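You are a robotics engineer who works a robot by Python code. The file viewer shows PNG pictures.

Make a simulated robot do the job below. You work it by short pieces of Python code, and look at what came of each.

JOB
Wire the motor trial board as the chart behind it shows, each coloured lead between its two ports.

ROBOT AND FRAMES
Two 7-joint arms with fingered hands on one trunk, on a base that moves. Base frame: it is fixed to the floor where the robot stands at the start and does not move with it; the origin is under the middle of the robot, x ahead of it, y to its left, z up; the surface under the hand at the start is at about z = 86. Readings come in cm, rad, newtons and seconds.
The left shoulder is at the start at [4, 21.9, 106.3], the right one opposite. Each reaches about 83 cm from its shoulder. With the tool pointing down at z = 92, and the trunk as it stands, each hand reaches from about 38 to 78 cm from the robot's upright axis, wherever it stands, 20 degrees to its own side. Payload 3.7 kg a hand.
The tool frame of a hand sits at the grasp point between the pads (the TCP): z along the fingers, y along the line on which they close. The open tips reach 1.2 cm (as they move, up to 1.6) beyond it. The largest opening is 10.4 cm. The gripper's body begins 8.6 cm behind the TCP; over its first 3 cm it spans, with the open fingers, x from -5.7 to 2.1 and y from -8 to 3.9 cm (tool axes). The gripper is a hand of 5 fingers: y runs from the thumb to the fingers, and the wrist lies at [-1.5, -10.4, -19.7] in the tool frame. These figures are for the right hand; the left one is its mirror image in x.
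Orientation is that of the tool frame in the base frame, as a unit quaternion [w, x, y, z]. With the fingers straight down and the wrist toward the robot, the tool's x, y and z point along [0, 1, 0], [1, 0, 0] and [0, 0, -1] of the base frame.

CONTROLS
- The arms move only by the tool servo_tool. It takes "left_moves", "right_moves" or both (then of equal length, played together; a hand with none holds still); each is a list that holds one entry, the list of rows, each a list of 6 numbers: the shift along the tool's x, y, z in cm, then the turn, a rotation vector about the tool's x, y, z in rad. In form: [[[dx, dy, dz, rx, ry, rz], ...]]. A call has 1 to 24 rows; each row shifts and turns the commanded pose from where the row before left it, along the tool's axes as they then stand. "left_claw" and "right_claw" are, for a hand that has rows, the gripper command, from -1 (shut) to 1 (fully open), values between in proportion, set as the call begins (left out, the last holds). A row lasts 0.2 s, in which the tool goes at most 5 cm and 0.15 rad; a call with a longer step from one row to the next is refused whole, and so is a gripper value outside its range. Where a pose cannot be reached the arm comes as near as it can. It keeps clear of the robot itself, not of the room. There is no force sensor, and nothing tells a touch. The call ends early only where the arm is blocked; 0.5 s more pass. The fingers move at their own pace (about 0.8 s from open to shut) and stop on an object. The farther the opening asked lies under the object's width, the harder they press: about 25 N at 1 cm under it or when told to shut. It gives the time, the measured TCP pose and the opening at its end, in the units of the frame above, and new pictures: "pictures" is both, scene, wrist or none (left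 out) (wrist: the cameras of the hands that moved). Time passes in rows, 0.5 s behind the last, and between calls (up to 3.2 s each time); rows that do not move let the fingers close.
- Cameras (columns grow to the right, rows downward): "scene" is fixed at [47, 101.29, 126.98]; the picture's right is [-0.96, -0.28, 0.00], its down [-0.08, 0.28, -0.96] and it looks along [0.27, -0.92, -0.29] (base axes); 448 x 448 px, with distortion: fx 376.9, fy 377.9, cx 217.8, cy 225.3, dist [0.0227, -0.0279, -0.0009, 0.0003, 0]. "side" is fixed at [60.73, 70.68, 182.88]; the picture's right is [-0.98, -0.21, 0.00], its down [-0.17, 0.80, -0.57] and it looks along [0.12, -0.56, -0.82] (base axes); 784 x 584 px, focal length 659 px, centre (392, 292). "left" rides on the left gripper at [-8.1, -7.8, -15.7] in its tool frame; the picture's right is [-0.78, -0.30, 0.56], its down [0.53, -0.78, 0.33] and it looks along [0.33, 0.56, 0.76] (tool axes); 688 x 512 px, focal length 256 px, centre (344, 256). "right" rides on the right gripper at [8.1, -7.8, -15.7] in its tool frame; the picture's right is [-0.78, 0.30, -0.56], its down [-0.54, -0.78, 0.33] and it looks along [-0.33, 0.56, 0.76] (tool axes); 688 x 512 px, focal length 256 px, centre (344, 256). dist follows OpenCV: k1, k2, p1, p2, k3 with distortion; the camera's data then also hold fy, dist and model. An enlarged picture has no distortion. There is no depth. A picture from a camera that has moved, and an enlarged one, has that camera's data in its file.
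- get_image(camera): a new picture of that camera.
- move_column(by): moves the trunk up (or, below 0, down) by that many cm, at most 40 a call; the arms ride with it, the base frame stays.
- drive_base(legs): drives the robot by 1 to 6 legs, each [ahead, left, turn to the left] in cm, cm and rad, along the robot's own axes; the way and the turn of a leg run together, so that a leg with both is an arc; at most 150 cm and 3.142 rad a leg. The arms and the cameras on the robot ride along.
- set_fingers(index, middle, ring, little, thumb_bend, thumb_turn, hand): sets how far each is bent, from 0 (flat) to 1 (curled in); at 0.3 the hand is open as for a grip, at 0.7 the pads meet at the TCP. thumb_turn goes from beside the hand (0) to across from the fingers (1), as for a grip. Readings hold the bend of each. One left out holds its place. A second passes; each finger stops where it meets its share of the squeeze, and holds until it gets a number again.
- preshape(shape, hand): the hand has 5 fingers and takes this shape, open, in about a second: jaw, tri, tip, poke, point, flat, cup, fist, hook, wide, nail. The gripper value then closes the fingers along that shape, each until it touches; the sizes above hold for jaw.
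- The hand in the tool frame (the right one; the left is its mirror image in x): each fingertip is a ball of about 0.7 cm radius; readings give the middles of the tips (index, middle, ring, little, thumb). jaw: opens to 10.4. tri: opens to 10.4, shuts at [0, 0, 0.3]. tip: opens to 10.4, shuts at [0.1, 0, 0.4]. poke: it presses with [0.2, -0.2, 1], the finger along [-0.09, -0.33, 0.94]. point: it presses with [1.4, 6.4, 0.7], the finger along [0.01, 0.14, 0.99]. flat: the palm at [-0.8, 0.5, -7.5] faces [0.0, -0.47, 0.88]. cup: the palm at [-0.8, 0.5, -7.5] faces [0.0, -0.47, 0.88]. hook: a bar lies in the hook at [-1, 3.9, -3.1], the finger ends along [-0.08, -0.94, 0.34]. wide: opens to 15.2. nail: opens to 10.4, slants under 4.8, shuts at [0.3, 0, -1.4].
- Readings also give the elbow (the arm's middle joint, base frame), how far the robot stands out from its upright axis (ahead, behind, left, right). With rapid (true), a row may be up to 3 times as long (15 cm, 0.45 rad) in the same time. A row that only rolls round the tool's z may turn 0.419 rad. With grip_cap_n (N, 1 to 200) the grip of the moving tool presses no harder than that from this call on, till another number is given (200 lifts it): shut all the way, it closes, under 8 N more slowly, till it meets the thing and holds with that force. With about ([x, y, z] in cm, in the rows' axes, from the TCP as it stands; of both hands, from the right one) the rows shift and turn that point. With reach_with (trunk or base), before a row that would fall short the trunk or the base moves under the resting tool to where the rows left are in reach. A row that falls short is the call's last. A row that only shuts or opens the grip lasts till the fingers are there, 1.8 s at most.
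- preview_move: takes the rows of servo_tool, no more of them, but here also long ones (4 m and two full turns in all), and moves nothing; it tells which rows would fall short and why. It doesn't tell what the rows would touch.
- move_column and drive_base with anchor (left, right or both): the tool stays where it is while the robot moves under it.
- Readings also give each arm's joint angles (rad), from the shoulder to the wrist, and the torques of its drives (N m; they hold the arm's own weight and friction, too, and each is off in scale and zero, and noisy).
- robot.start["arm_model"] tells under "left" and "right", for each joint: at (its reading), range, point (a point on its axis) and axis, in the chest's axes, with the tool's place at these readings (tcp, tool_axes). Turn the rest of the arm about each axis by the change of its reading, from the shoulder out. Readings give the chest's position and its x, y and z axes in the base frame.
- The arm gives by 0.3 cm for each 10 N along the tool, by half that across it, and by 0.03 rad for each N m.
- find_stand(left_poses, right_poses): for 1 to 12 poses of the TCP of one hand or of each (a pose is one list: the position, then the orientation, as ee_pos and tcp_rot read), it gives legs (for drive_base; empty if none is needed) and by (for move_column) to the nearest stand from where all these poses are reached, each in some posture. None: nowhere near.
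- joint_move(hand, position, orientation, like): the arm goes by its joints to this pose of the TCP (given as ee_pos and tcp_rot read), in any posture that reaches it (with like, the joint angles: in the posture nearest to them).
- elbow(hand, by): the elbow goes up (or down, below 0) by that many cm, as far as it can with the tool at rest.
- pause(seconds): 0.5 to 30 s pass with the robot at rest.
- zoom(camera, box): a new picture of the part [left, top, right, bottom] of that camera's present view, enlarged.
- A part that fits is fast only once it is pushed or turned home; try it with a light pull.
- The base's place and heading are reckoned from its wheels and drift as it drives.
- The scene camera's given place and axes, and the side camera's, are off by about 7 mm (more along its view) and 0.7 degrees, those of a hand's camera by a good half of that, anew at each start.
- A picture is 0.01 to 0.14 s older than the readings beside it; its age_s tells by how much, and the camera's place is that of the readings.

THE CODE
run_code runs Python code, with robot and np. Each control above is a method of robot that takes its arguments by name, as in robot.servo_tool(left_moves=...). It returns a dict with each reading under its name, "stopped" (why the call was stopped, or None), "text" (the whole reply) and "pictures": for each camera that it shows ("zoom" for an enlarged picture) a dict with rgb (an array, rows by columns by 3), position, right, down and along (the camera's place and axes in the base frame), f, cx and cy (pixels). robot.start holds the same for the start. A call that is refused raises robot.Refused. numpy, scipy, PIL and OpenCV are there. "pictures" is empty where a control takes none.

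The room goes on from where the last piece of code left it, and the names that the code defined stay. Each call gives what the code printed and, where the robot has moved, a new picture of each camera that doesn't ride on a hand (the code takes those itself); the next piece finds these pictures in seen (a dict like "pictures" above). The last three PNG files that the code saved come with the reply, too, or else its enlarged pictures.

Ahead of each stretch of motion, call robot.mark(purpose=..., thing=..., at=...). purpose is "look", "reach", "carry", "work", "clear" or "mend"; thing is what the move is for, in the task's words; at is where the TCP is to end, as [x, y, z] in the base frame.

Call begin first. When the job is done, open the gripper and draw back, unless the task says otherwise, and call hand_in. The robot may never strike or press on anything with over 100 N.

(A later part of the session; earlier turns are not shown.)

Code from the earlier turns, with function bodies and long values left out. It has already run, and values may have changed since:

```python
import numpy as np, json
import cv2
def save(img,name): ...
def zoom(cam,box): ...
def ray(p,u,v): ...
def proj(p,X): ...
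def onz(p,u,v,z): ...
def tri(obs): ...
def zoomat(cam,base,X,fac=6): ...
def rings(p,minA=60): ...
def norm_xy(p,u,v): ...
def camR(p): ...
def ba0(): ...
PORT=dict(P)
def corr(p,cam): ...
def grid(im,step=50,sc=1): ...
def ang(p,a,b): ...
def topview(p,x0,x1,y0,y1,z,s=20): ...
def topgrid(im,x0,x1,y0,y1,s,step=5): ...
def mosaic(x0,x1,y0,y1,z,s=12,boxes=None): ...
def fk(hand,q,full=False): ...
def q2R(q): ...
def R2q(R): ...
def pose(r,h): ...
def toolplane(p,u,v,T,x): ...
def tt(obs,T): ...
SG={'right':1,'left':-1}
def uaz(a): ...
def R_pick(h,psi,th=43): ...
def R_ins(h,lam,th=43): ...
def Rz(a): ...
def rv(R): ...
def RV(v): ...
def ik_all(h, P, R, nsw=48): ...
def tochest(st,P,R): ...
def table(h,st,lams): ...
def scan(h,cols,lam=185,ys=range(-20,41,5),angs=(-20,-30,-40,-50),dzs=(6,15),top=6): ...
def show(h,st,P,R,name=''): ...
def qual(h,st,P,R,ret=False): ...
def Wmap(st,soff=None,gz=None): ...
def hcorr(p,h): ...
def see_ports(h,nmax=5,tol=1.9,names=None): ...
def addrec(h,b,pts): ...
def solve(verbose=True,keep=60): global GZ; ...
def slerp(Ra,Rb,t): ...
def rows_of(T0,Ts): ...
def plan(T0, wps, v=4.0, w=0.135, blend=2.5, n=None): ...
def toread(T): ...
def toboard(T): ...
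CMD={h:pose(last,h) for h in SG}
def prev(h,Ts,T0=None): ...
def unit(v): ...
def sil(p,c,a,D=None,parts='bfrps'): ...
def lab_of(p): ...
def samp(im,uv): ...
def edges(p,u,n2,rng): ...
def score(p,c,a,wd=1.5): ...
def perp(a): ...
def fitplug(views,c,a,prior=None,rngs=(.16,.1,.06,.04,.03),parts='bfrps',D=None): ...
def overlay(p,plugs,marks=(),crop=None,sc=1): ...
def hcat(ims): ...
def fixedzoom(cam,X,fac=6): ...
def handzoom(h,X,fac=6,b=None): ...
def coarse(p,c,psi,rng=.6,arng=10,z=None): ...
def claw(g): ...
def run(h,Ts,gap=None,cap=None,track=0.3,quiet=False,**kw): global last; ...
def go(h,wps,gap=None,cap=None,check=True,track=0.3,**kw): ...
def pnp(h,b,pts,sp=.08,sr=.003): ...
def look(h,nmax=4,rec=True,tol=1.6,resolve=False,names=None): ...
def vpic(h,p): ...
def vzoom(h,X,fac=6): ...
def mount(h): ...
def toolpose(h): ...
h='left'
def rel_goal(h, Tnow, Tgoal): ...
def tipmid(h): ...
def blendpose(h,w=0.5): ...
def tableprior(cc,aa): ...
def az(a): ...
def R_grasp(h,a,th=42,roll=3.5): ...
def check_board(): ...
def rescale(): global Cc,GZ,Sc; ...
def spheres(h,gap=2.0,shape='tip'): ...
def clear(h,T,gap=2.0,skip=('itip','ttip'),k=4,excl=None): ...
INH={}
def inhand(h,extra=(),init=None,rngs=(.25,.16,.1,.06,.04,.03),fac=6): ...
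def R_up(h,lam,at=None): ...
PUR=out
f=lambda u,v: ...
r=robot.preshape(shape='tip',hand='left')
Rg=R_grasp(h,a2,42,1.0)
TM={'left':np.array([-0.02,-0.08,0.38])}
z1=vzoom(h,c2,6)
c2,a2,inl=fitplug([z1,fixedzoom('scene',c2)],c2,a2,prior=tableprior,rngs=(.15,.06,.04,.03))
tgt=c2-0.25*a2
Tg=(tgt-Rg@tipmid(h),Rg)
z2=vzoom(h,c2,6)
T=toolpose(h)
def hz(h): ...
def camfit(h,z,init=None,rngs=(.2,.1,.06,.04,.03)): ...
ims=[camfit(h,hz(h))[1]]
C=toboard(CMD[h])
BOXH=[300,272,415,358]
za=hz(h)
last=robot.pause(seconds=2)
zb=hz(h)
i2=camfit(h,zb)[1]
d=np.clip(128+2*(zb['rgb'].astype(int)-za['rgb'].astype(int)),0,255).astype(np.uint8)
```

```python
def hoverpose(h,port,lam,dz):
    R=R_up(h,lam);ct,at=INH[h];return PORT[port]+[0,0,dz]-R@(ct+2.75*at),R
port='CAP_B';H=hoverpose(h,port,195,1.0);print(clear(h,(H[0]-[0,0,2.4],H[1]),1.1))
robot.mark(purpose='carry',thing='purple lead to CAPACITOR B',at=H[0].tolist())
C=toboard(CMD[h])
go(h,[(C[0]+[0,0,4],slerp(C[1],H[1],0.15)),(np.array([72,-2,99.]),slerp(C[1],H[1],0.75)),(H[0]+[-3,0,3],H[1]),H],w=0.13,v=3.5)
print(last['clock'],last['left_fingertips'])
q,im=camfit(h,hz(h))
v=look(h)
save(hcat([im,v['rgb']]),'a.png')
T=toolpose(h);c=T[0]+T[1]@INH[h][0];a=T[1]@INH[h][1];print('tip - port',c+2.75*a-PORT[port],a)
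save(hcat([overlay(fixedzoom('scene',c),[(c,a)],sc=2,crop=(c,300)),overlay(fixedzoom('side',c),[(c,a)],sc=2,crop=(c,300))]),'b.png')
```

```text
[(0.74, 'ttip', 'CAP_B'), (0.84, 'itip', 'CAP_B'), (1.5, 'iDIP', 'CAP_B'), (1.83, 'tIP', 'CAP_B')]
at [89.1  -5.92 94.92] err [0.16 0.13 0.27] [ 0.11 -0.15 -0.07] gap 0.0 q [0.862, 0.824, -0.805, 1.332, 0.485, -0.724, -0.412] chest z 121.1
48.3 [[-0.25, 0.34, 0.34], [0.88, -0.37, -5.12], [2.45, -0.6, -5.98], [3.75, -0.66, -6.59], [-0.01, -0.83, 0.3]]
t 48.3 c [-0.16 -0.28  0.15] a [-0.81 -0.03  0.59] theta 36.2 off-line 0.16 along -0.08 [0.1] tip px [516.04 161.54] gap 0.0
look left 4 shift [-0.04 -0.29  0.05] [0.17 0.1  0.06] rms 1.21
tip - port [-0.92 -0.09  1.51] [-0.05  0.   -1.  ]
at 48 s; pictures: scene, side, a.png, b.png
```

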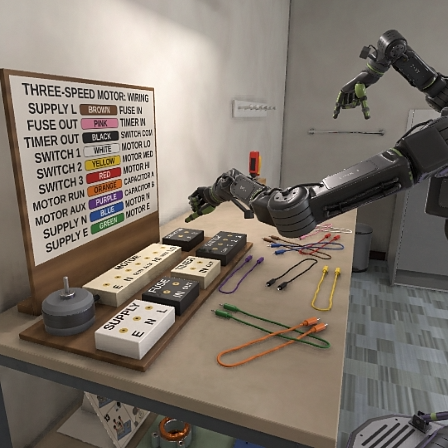

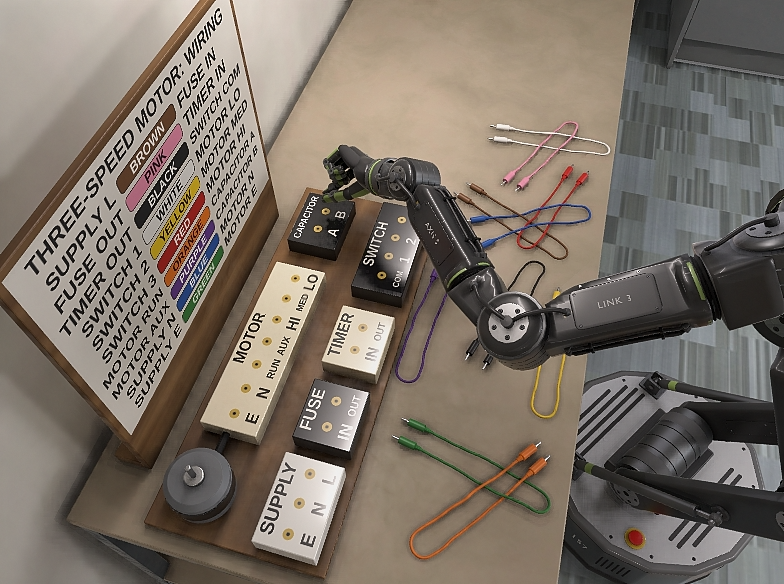

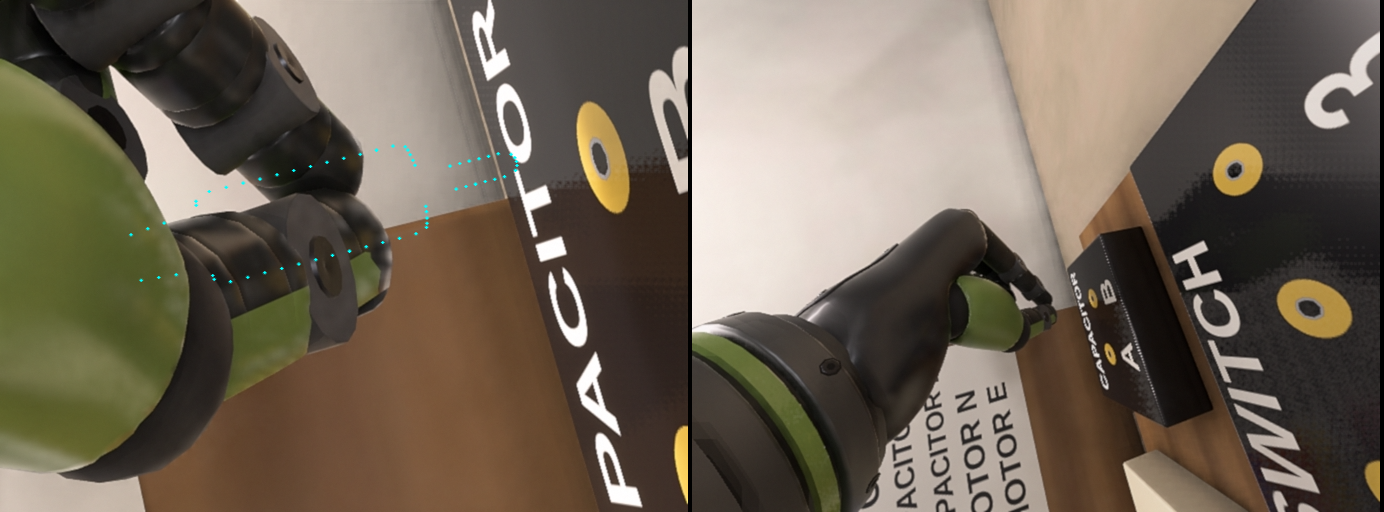

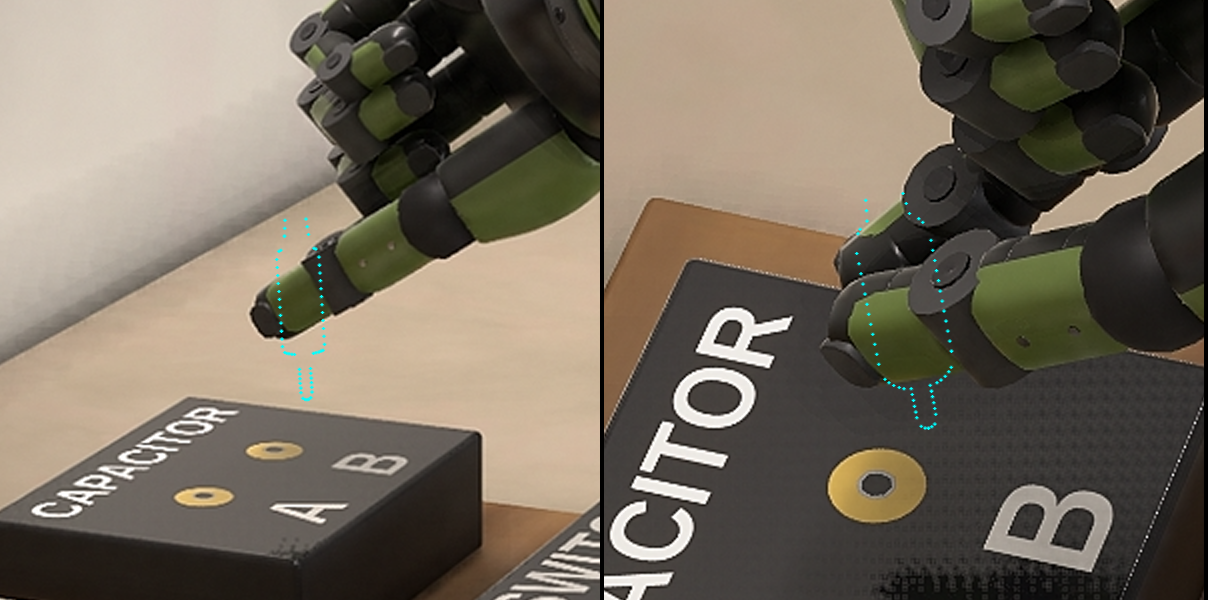

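```python
def findplugs(guesses,views=None,rng=.6,arng=10,prior=tableprior):
    X=np.r_[np.mean([g[:2] for g in guesses],0),86.33];vs=views or [fixedzoom('side',X),fixedzoom('scene',X)];out=[]
    for g in guesses:
        c,a=coarse(vs[0],[g[0],g[1],86.33],g[2],rng,arng);c,a,inl=fitplug(vs,c,a,prior=prior);out.append((c,a));print('plug',c,'%.1f'%az(a),inl)
    return out,hcat([overlay(p,out,crop=(X,220),sc=1.5) for p in vs])
zc=fixedzoom('scene',[65,2,86.3]);save(grid(zc['rgb'],sc=2),'a.png')
PUR,im=findplugs([(66.3,1.6,-106),(63.7,1.7,-97)],[zc],rng=1.2);save(im,'b.png')
```

```text
plug [67.6   1.76 86.31] -101.1 [0.69]
plug [64.37  0.37 86.32] -101.4 [0.85]
at 48 s; pictures: a.png, b.png
```

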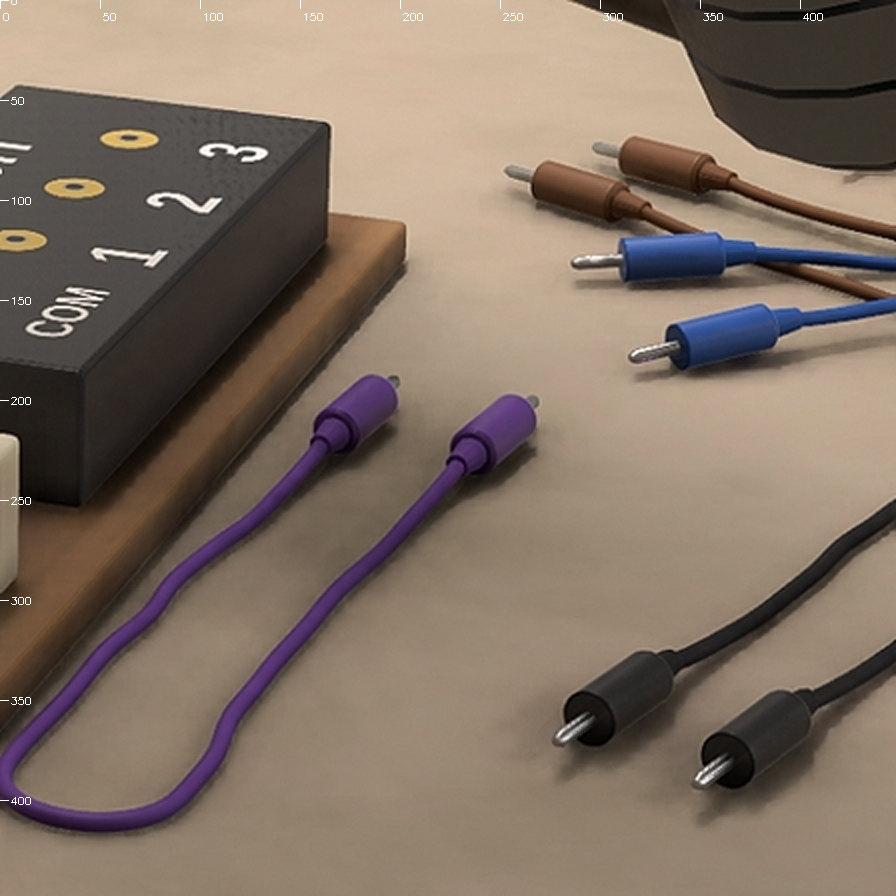

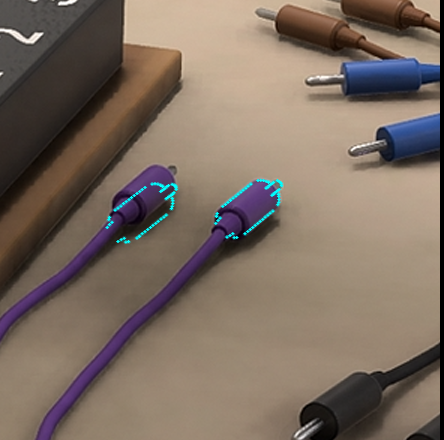

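```python
ZTIP=86.70
def graspT(h,c,a,th=42,back=0.25,roll=2.0,dz=0,tm=None):
    Rg=R_grasp(h,a,th,roll);t=c-back*uaz(az(a));t[2]=ZTIP+dz;return t-Rg@(TM[h] if tm is None else tm),Rg
c2,a2=PUR[1];Tg=graspT(h,c2,a2);print(clear(h,Tg,1.8))
robot.mark(purpose='mend',thing='purple lead, first plug',at=Tg[0].tolist())
C=toboard(CMD[h])
go(h,[(C[0]+[-4,0,4],C[1]),(np.array([70,0,99.]),slerp(C[1],Tg[1],0.55)),(Tg[0]+[0,0,6],slerp(C[1],Tg[1],0.92)),(Tg[0]+[0,0,2.2],Tg[1])],gap=1.9,w=0.14)
v=look(h);print(last['left_fingertips'])
z1=vzoom(h,c2,6);c2,a2=coarse(z1,c2,az(a2),.4,5);c2,a2,inl=fitplug([z1,fixedzoom('scene',c2)],c2,a2,prior=tableprior,rngs=(.15,.06,.04,.03));print(c2,az(a2),inl)
Tg=graspT(h,c2,a2,tm=tipmid(h));print(clear(h,Tg,1.8))
go(h,[rel_goal(h,toolpose(h),Tg)],v=1.2,track=0)
v=look(h);T=toolpose(h);print('tips',[T[0]+T[1]@np.array(last['left_fingertips'][i]) for i in(0,4)],last['left_fingertips'])
z2=vzoom(h,c2,6)
save(hcat([overlay(z1,[(c2,a2)]),overlay(z2,[(c2,a2)])]),'b.png')
```

```text
[(0.68, 'lPIP', 'table'), (1.23, 'iDIP', 'table'), (1.26, 'lDIP', 'table'), (1.26, 'rPIP', 'table')]
at [64.17  1.12 89.25] err [-0.21 -0.1  -0.05] [ 0.12 -0.06  0.01] gap 1.8 q [-0.347, 1.283, -0.086, 2.016, 0.785, -0.426, 1.421] chest z 121.21
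look left 10 shift [-0.18 -0.05  0.15] [-0.02  0.07  0.03] rms 0.63
[[0.02, 1.57, 0.38], [0.92, -0.29, -4.61], [2.5, -0.72, -5.56], [3.6, -0.76, -6.12], [0.06, -1.69, 0.36]]
[64.42  0.48 86.3 ] -102.28967938315604 [0.62 0.85]
[(0.71, 'lPIP', 'table'), (1.26, 'iDIP', 'table'), (1.29, 'lDIP', 'table'), (1.29, 'rPIP', 'table')]
at [64.71  1.22 87.29] err [ 0.06 -0.2   0.15] [0.13 0.03 0.35] gap 1.8 q [-0.286, 1.258, -0.176, 1.951, 0.81, -0.377, 1.356] chest z 121.21
look left 10 shift [-0.03 -0.11  0.04] [ 0.01 -0.05  0.01] rms 0.35
tips [array([66.18,  0.42, 86.74]), array([63.  ,  1.14, 86.85])] [[0.02, 1.57, 0.38], [0.92, -0.29, -4.61], [2.5, -0.72, -5.56], [3.6, -0.76, -6.12], [0.06, -1.69, 0.36]]
at 53 s; pictures: scene, side, b.png
```

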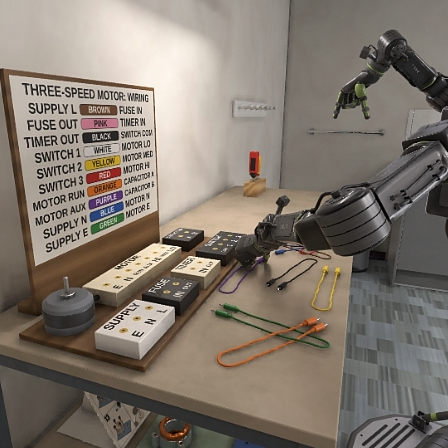

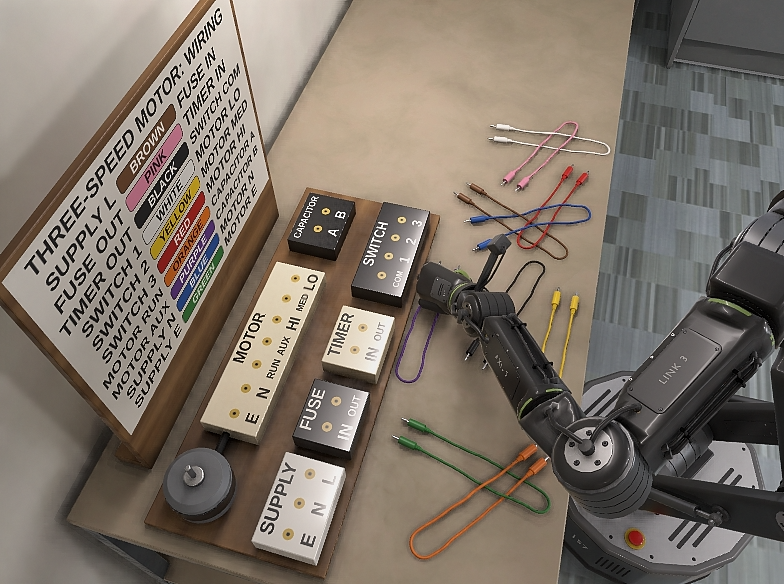

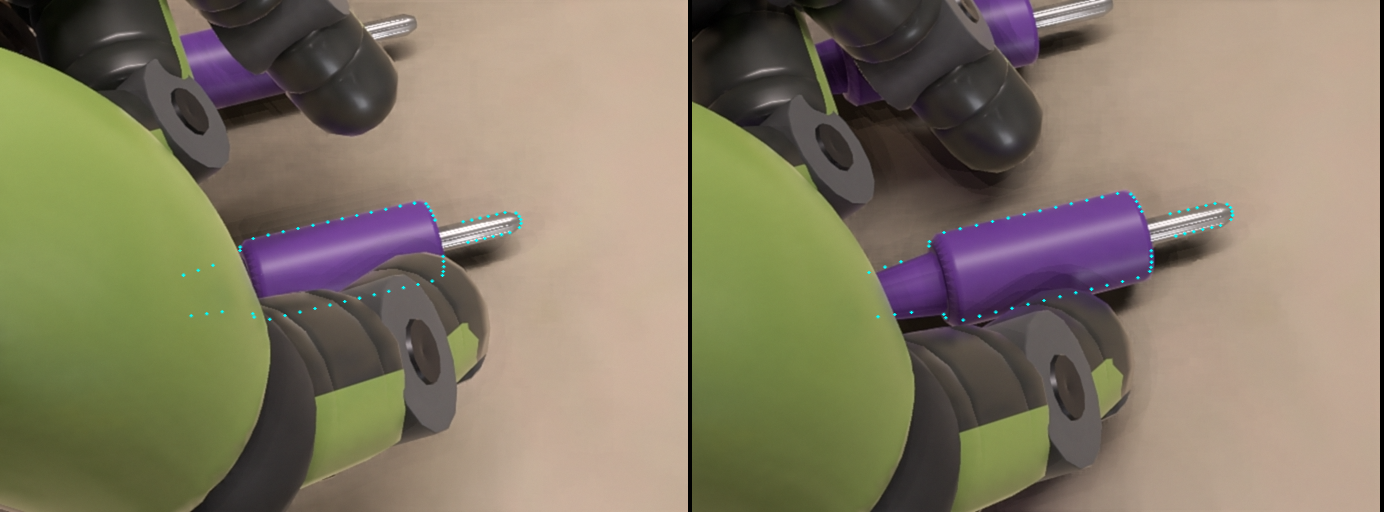

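```python
C=toboard(CMD[h]);run(h,[toread((C[0]-[0,0,0.12],C[1]))],gap=0,cap=3,track=0)
T=toolpose(h);INH[h]=(T[1].T@(c2-T[0]),T[1].T@a2)
robot.mark(purpose='carry',thing='purple lead to CAPACITOR B',at=[64,0,96])
C=toboard(CMD[h]);ims=[];ims2=[];ims3=[]
Ru=R_up(h,195)
for dz,fr in[(2.5,0),(5.5,0),(7.5,0.1),(9,0.2),(10,0.3),(11,0.42)]:
    go(h,[(C[0]+[0,0,dz],slerp(C[1],Ru,fr))],v=1.1,w=0.08,check=False)
    q,im=camfit(h,hz(h),rngs=(.3,.2,.1,.06,.04,.03));ims.append(cv2.resize(im[40:400,100:620],None,fx=.8,fy=.8));print('   ',last['left_fingertips'][0],last['left_fingertips'][4])
    ims2.append(fixedzoom('scene',[66,8,92],4)['rgb']);ims3.append(fixedzoom('side',[66,10,90],3.5)['rgb'][:,150:600])
    ct,at=INH[h];th=np.degrees(np.arctan2(at[2],-at[0]))
    if abs(th-42)>14 or abs(at[1])>0.2 or np.linalg.norm(np.subtract(last['left_fingertips'][0],last['left_fingertips'][4]))<1.75: break
def sheet(ims,n=3):
    rows=[hcat(ims[i:i+n]) for i in range(0,len(ims),n)];W=max(r.shape[1] for r in rows)
    return np.vstack([np.pad(r,((0,4),(0,W-r.shape[1]),(0,0))) for r in rows])
save(sheet(ims),'a.png');save(sheet(ims2),'b.png');save(sheet(ims3),'c.png')
```

```text
at [64.74  1.18 87.29] err [ 0.09 -0.24  0.27] [ 0.06  0.01 -0.17] gap 0.23 q [-0.274, 1.267, -0.194, 1.944, 0.829, -0.361, 1.34] chest z 121.21
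at [64.65  1.35 89.55] err [ 0.   -0.07  0.03] [ 0.17  0.11 -0.12] gap 0.0 q [-0.342, 1.33, -0.106, 1.997, 0.841, -0.379, 1.395] chest z 121.2
t 55.0 c [-0.04 -0.21  0.99] a [-0.74 -0.03  0.68] theta 42.6 off-line 0.43 along 0.40 [0.16] tip px [529.77 186.14] gap 0.0
    [-0.08, 0.54, 0.55] [0.03, -0.7, 0.29]
at 55 s; pictures: scene, side, a.png, b.png, c.png
```

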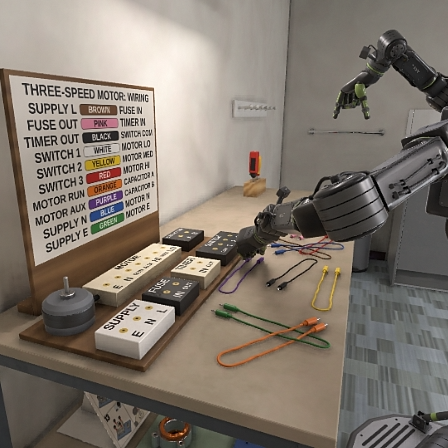

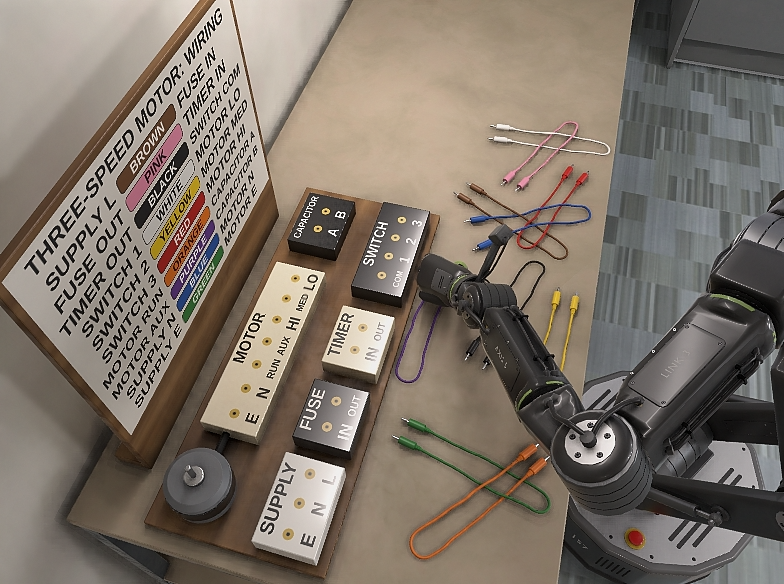

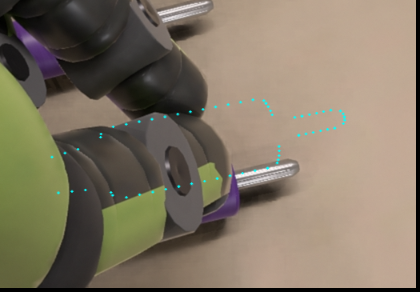

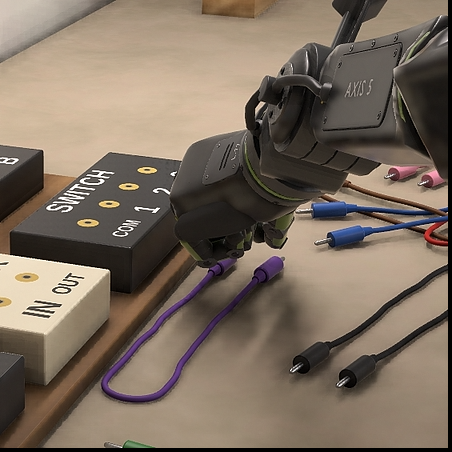

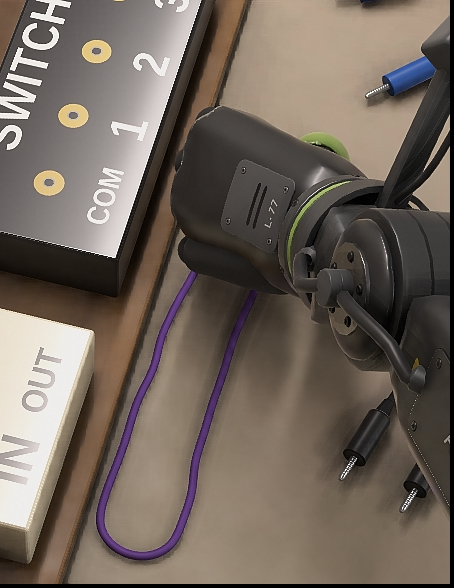

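```python
robot.mark(purpose='mend',thing='purple lead, first plug',at=[64.5,1.2,87.2])
run(h,[CMD[h]],gap=1.9,track=0)
v=look(h);z1=vzoom(h,c2,6);c2,a2=coarse(z1,c2,az(a2),.6,10);c2,a2,inl=fitplug([z1,fixedzoom('scene',c2)],c2,a2,prior=tableprior,rngs=(.15,.06,.04,.03));print(c2,az(a2),inl)
ZTIP=86.76
Tg=graspT(h,c2,a2,tm=tipmid(h),roll=2.5);print(clear(h,Tg,1.8))
go(h,[rel_goal(h,toolpose(h),Tg)],v=1.2,track=0)
v=look(h);T=toolpose(h);print('tips',[T[0]+T[1]@np.array(last['left_fingertips'][i]) for i in(0,4)],last['left_fingertips'])
z2=vzoom(h,c2,6)
run(h,[CMD[h]],gap=0,cap=4,track=0);print(last['clock'],last['left_fingertips'],last['left_bend'])
z3=hz(h)
save(hcat([overlay(z2,[(c2,a2)]),z3['rgb']]),'b.png')
```

```text
at [64.63  1.32 89.55] err [-0.02 -0.08  0.02] [ 0.09  0.05 -0.17] gap 1.83 q [-0.34, 1.328, -0.108, 1.997, 0.841, -0.38, 1.395] chest z 121.2
look left 10 shift [-0.23 -0.05  0.15] [ 0.    0.08 -0.01] rms 0.71
[64.44  0.51 86.3 ] -104.20829135523574 [0.61 0.89]
[(0.65, 'lPIP', 'table'), (1.07, 'rMCP', 'SW_3'), (1.19, 'iDIP', 'table'), (1.22, 'rPIP', 'table')]
at [64.45  1.37 87.24] err [-0.18 -0.02  0.14] [-0.21 -0.21 -0.03] gap 1.87 q [-0.255, 1.299, -0.232, 1.934, 0.885, -0.325, 1.299] chest z 121.21
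look left 10 shift [-0.26 -0.07  0.08] [-0.03  0.04 -0.02] rms 0.71
tips [array([66.06,  0.29, 86.79]), array([62.9 ,  1.22, 87.01])] [[-0.05, 1.62, 0.37], [0.93, -0.3, -4.67], [2.5, -0.72, -5.56], [3.6, -0.76, -6.12], [-0.01, -1.68, 0.2]]
at [64.35  1.39 87.14] err [-0.28 -0.    0.04] [-0.11 -0.08  0.09] gap 0.69 q [-0.255, 1.299, -0.234, 1.934, 0.885, -0.326, 1.299] chest z 121.2
58.9 [[-0.04, 1.01, 0.44], [0.89, -0.34, -4.86], [2.5, -0.65, -5.72], [3.62, -0.81, -6.39], [0.03, -1.21, 0.29]] [0.67, 0.94, 0.96, 0.97, 0.67, 1.0]
at 59 s; pictures: scene, side, b.png
```

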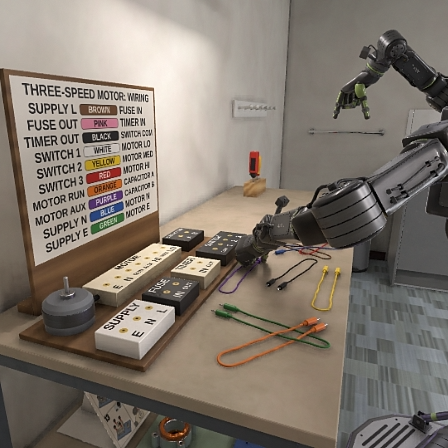

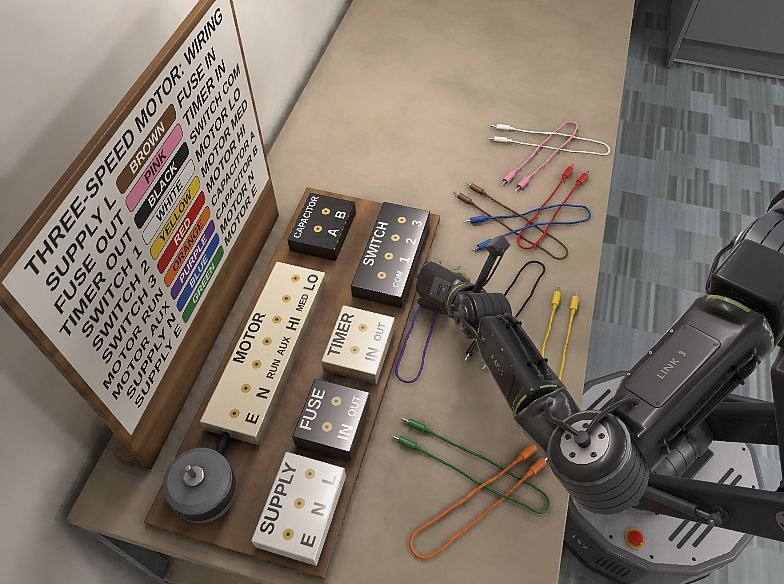

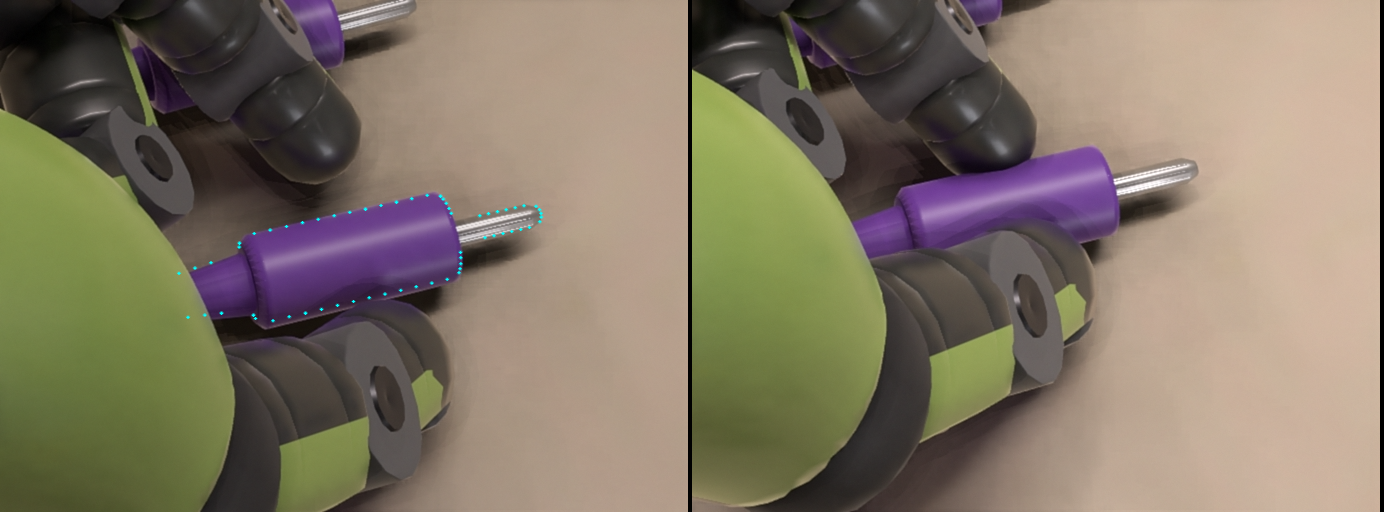

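```python
T=toolpose(h);INH[h]=(np.array([0.1,-0.05,0.8]),unit(np.array([-0.74,0,0.67])))
robot.mark(purpose='carry',thing='purple lead to CAPACITOR B',at=[64,0,96])
C=toboard(CMD[h]);ims=[];ims2=[];ims3=[]
Ru=R_up(h,195)
for dz,fr in[(2.5,0),(5.5,0),(7.5,0.1),(9,0.2),(10,0.3),(11,0.42)]:
    go(h,[(C[0]+[0,0,dz],slerp(C[1],Ru,fr))],v=1.1,w=0.08,check=False)
    q,im=camfit(h,hz(h),rngs=(.3,.2,.1,.06,.04,.03));ims.append(cv2.resize(im[40:400,100:620],None,fx=.8,fy=.8));print('   ',last['left_fingertips'][0],last['left_fingertips'][4])
    ims2.append(fixedzoom('scene',[66,8,92],4)['rgb']);ims3.append(fixedzoom('side',[66,10,90],3.5)['rgb'][:,150:600])
    ct,at=INH[h];th=np.degrees(np.arctan2(at[2],-at[0]))
    if abs(th-42)>14 or abs(at[1])>0.2 or np.linalg.norm(np.subtract(last['left_fingertips'][0],last['left_fingertips'][4]))<1.75: break
save(sheet(ims),'a.png');save(sheet(ims2),'b.png');save(sheet(ims3),'c.png')
```

```text
at [64.45  1.38 89.46] err [-0.18 -0.01 -0.14] [0.   0.01 0.14] gap 0.31 q [-0.328, 1.372, -0.145, 1.984, 0.895, -0.332, 1.363] chest z 121.2
t 60.2 c [ 0.11 -0.05  0.75] a [-0.73 -0.04  0.68] theta 43.1 off-line 0.38 along 0.12 [0.67] tip px [508.38 177.93] gap 0.31
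    [-0.11, 0.82, 0.55] [0.03, -1.21, 0.29]
at [64.65  1.4  92.48] err [ 0.02  0.01 -0.12] [0.   0.01 0.14] gap 0.31 q [-0.546, 1.47, 0.105, 2.037, 0.937, -0.337, 1.428] chest z 120.81
t 61.5 c [ 0.07 -0.09  0.67] a [-0.74 -0.03  0.67] theta 42.4 off-line 0.28 along 0.08 [0.67] tip px [509.16 176.76] gap 0.31
    [-0.11, 0.82, 0.55] [0.03, -1.21, 0.29]
at [64.69  1.46 94.72] err [0.06 0.06 0.12] [-0.18 -0.15 -0.09] gap 0.31 q [-0.614, 1.471, 0.264, 2.091, 0.955, -0.464, 1.267] chest z 121.14
t 62.7 c [0.14 0.04 0.94] a [-0.77 -0.01  0.64] theta 39.8 off-line 0.56 along 0.19 [0.66] tip px [510.61 165.72] gap 0.31
    [-0.11, 0.82, 0.55] [0.03, -1.21, 0.29]
at [64.7   1.41 96.01] err [ 0.07  0.01 -0.09] [ 0.03 -0.18  0.23] gap 0.34 q [-0.602, 1.497, 0.309, 2.142, 0.906, -0.569, 1.19] chest z 121.14
t 64.1 c [ 0.09 -0.02  0.83] a [-0.78  0.01  0.62] theta 38.6 off-line 0.49 along 0.11 [0.64] tip px [511.56 161.11] gap 0.34
    [-0.11, 0.82, 0.55] [-0.12, -1.21, 0.27]
at [64.64  1.4  97.01] err [ 0.01  0.   -0.09] [ 0.19 -0.18  0.07] gap 0.0 q [-0.586, 1.546, 0.328, 2.185, 0.857, -0.648, 1.121] chest z 121.14
t 65.9 c [-0.15 -0.1   0.62] a [-0.9   0.    0.44] theta 26.3 off-line 0.26 along 0.16 [0.25] tip px [526.5  136.05] gap 0.0
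    [-0.14, 0.28, 0.36] [-0.04, -0.87, 0.41]
at 66 s; pictures: scene, side, a.png, b.png, c.png
```

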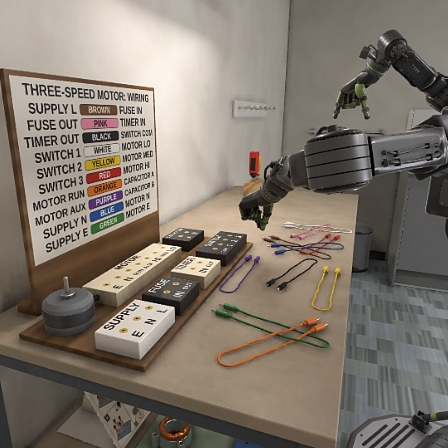

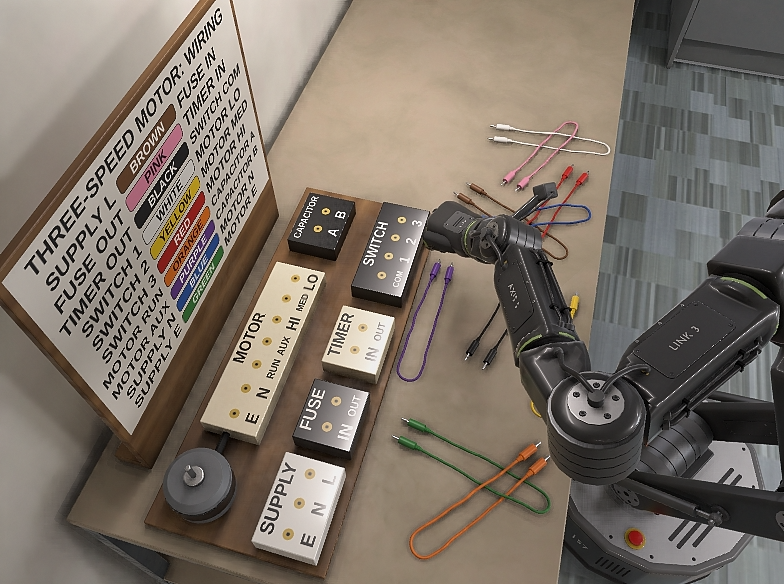

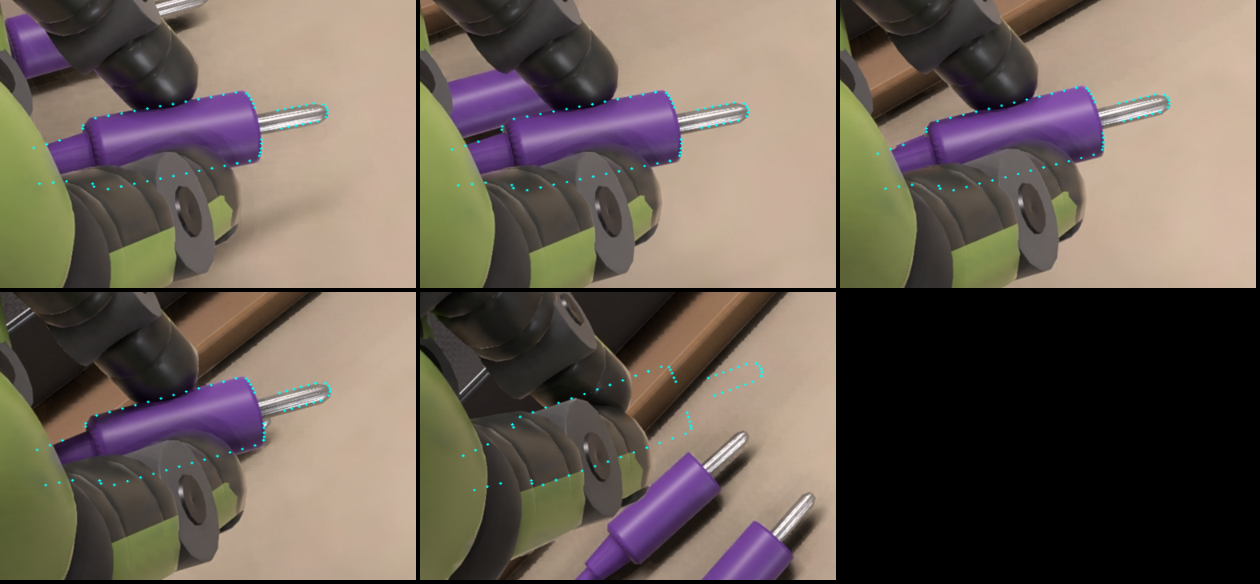

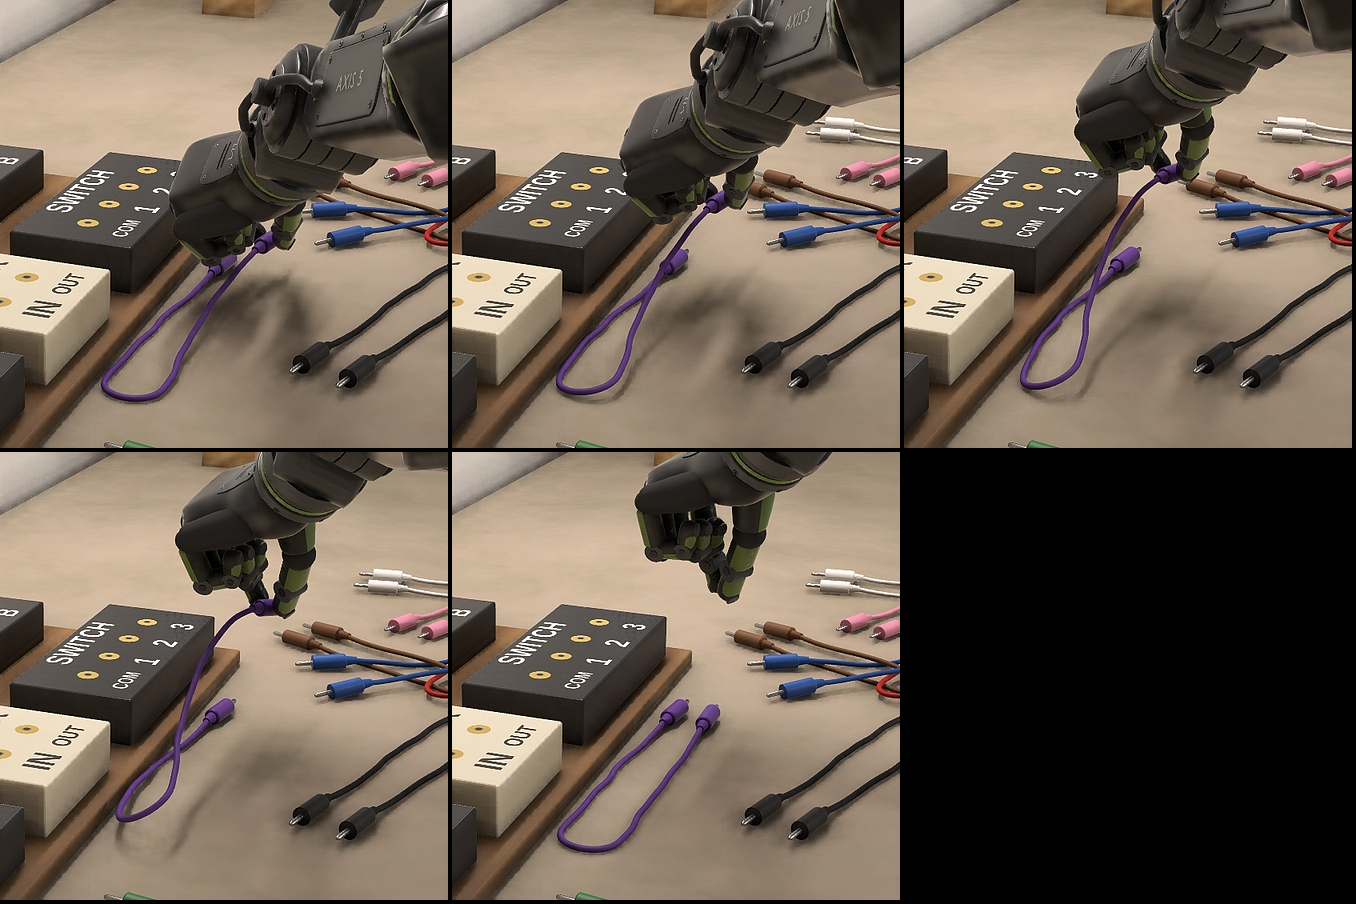

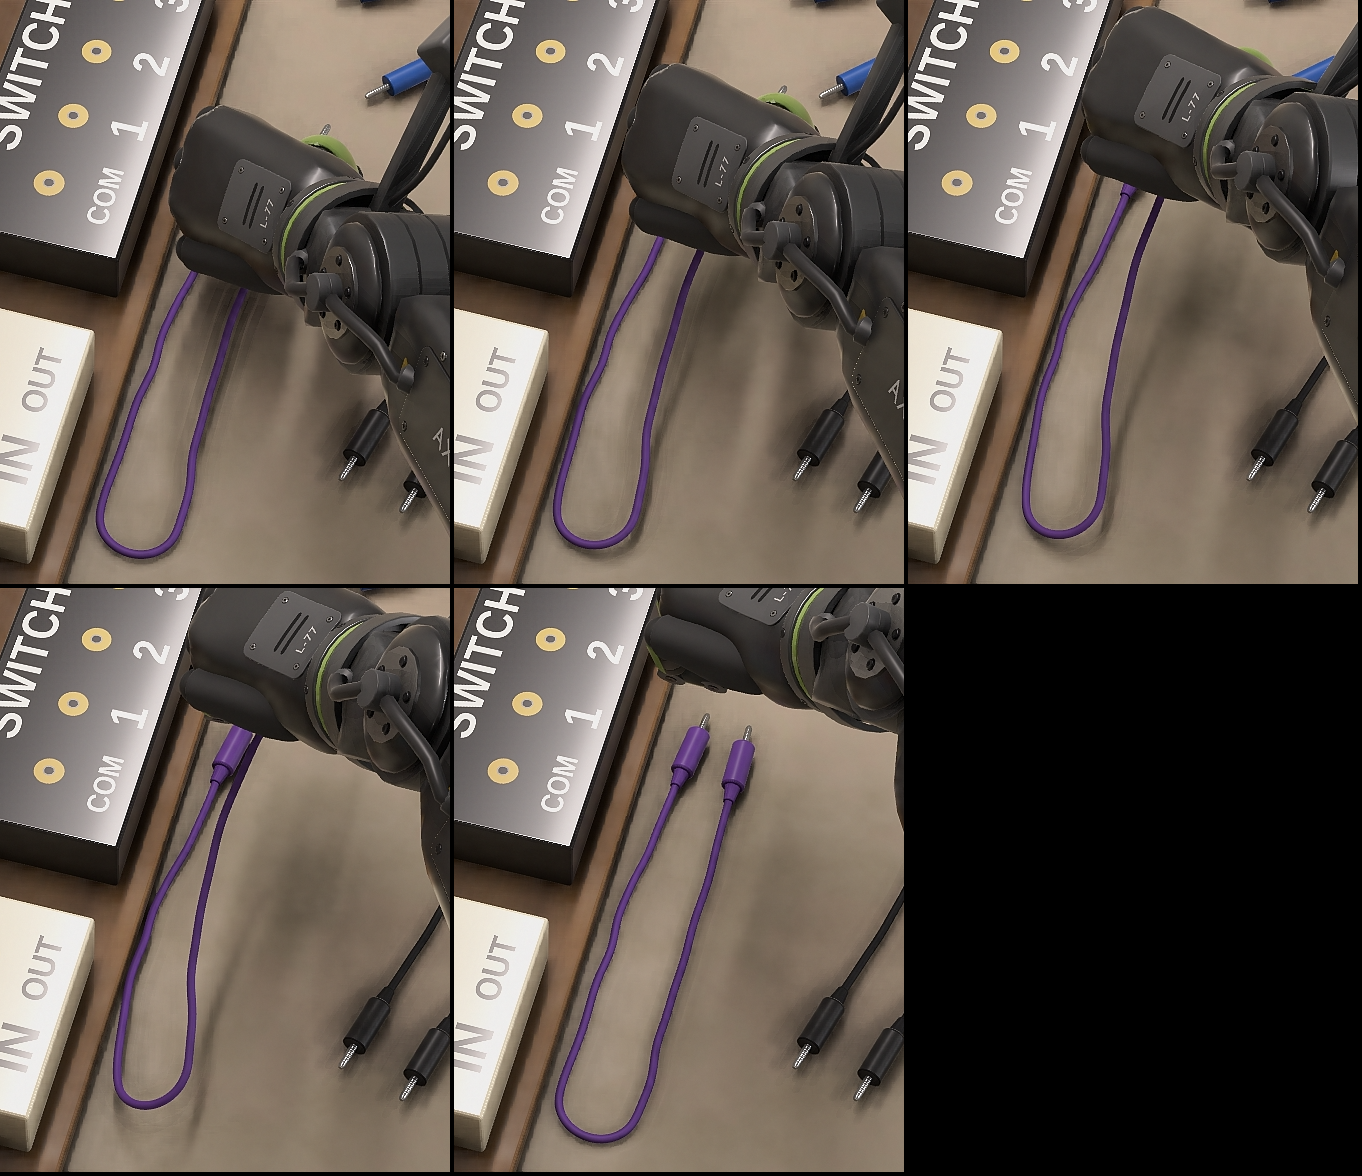

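```python
robot.mark(purpose='reach',thing='purple lead, first plug',at=[64,-3,88])
last=robot.preshape(shape='point',hand='right');print(last['right_fingertips'],last['right_bend'],last['right_ee_pos'],last['right_joint angles'])
CMD['right']=pose(last,'right')
PUR,im=findplugs([(67.6,-0.8,-103),(65.2,-0.7,-99)],rng=1.0);save(im,'a.png')
z=zoom('right',[270,170,500,400]);TRr=pose(last,'right');zz=hcorr(z,'right');Tb=toboard(TRr)
save(overlay(zz,[],[Tb[0]+Tb[1]@np.array(f) for f in last['right_fingertips']]),'b.png')
zc=fixedzoom('scene',Tb[0]+[0,0,4],6);save(overlay(zc,[],[Tb[0]+Tb[1]@np.array(f) for f in last['right_fingertips']],sc=2),'c.png')
```

```text
[[1.35, 6.68, -0.2], [-0.9, -0.84, -5.21], [-2.62, -1.03, -5.99], [-3.69, -1.04, -6.11], [1.91, 3.32, -2.72]] [0.25, 0.96, 0.98, 0.96, 1.0, 0.57] [42.99, -32.8, 126.38] [1.951, 0.459, -1.208, 1.712, -1.778, 1.84, -1.96]
plug [67.95 -0.21 86.36] -99.6 [1.   0.92]
plug [65.4   0.15 86.35] -93.3 [1.   0.77]
at 71 s; pictures: scene, side, a.png, b.png, c.png
```

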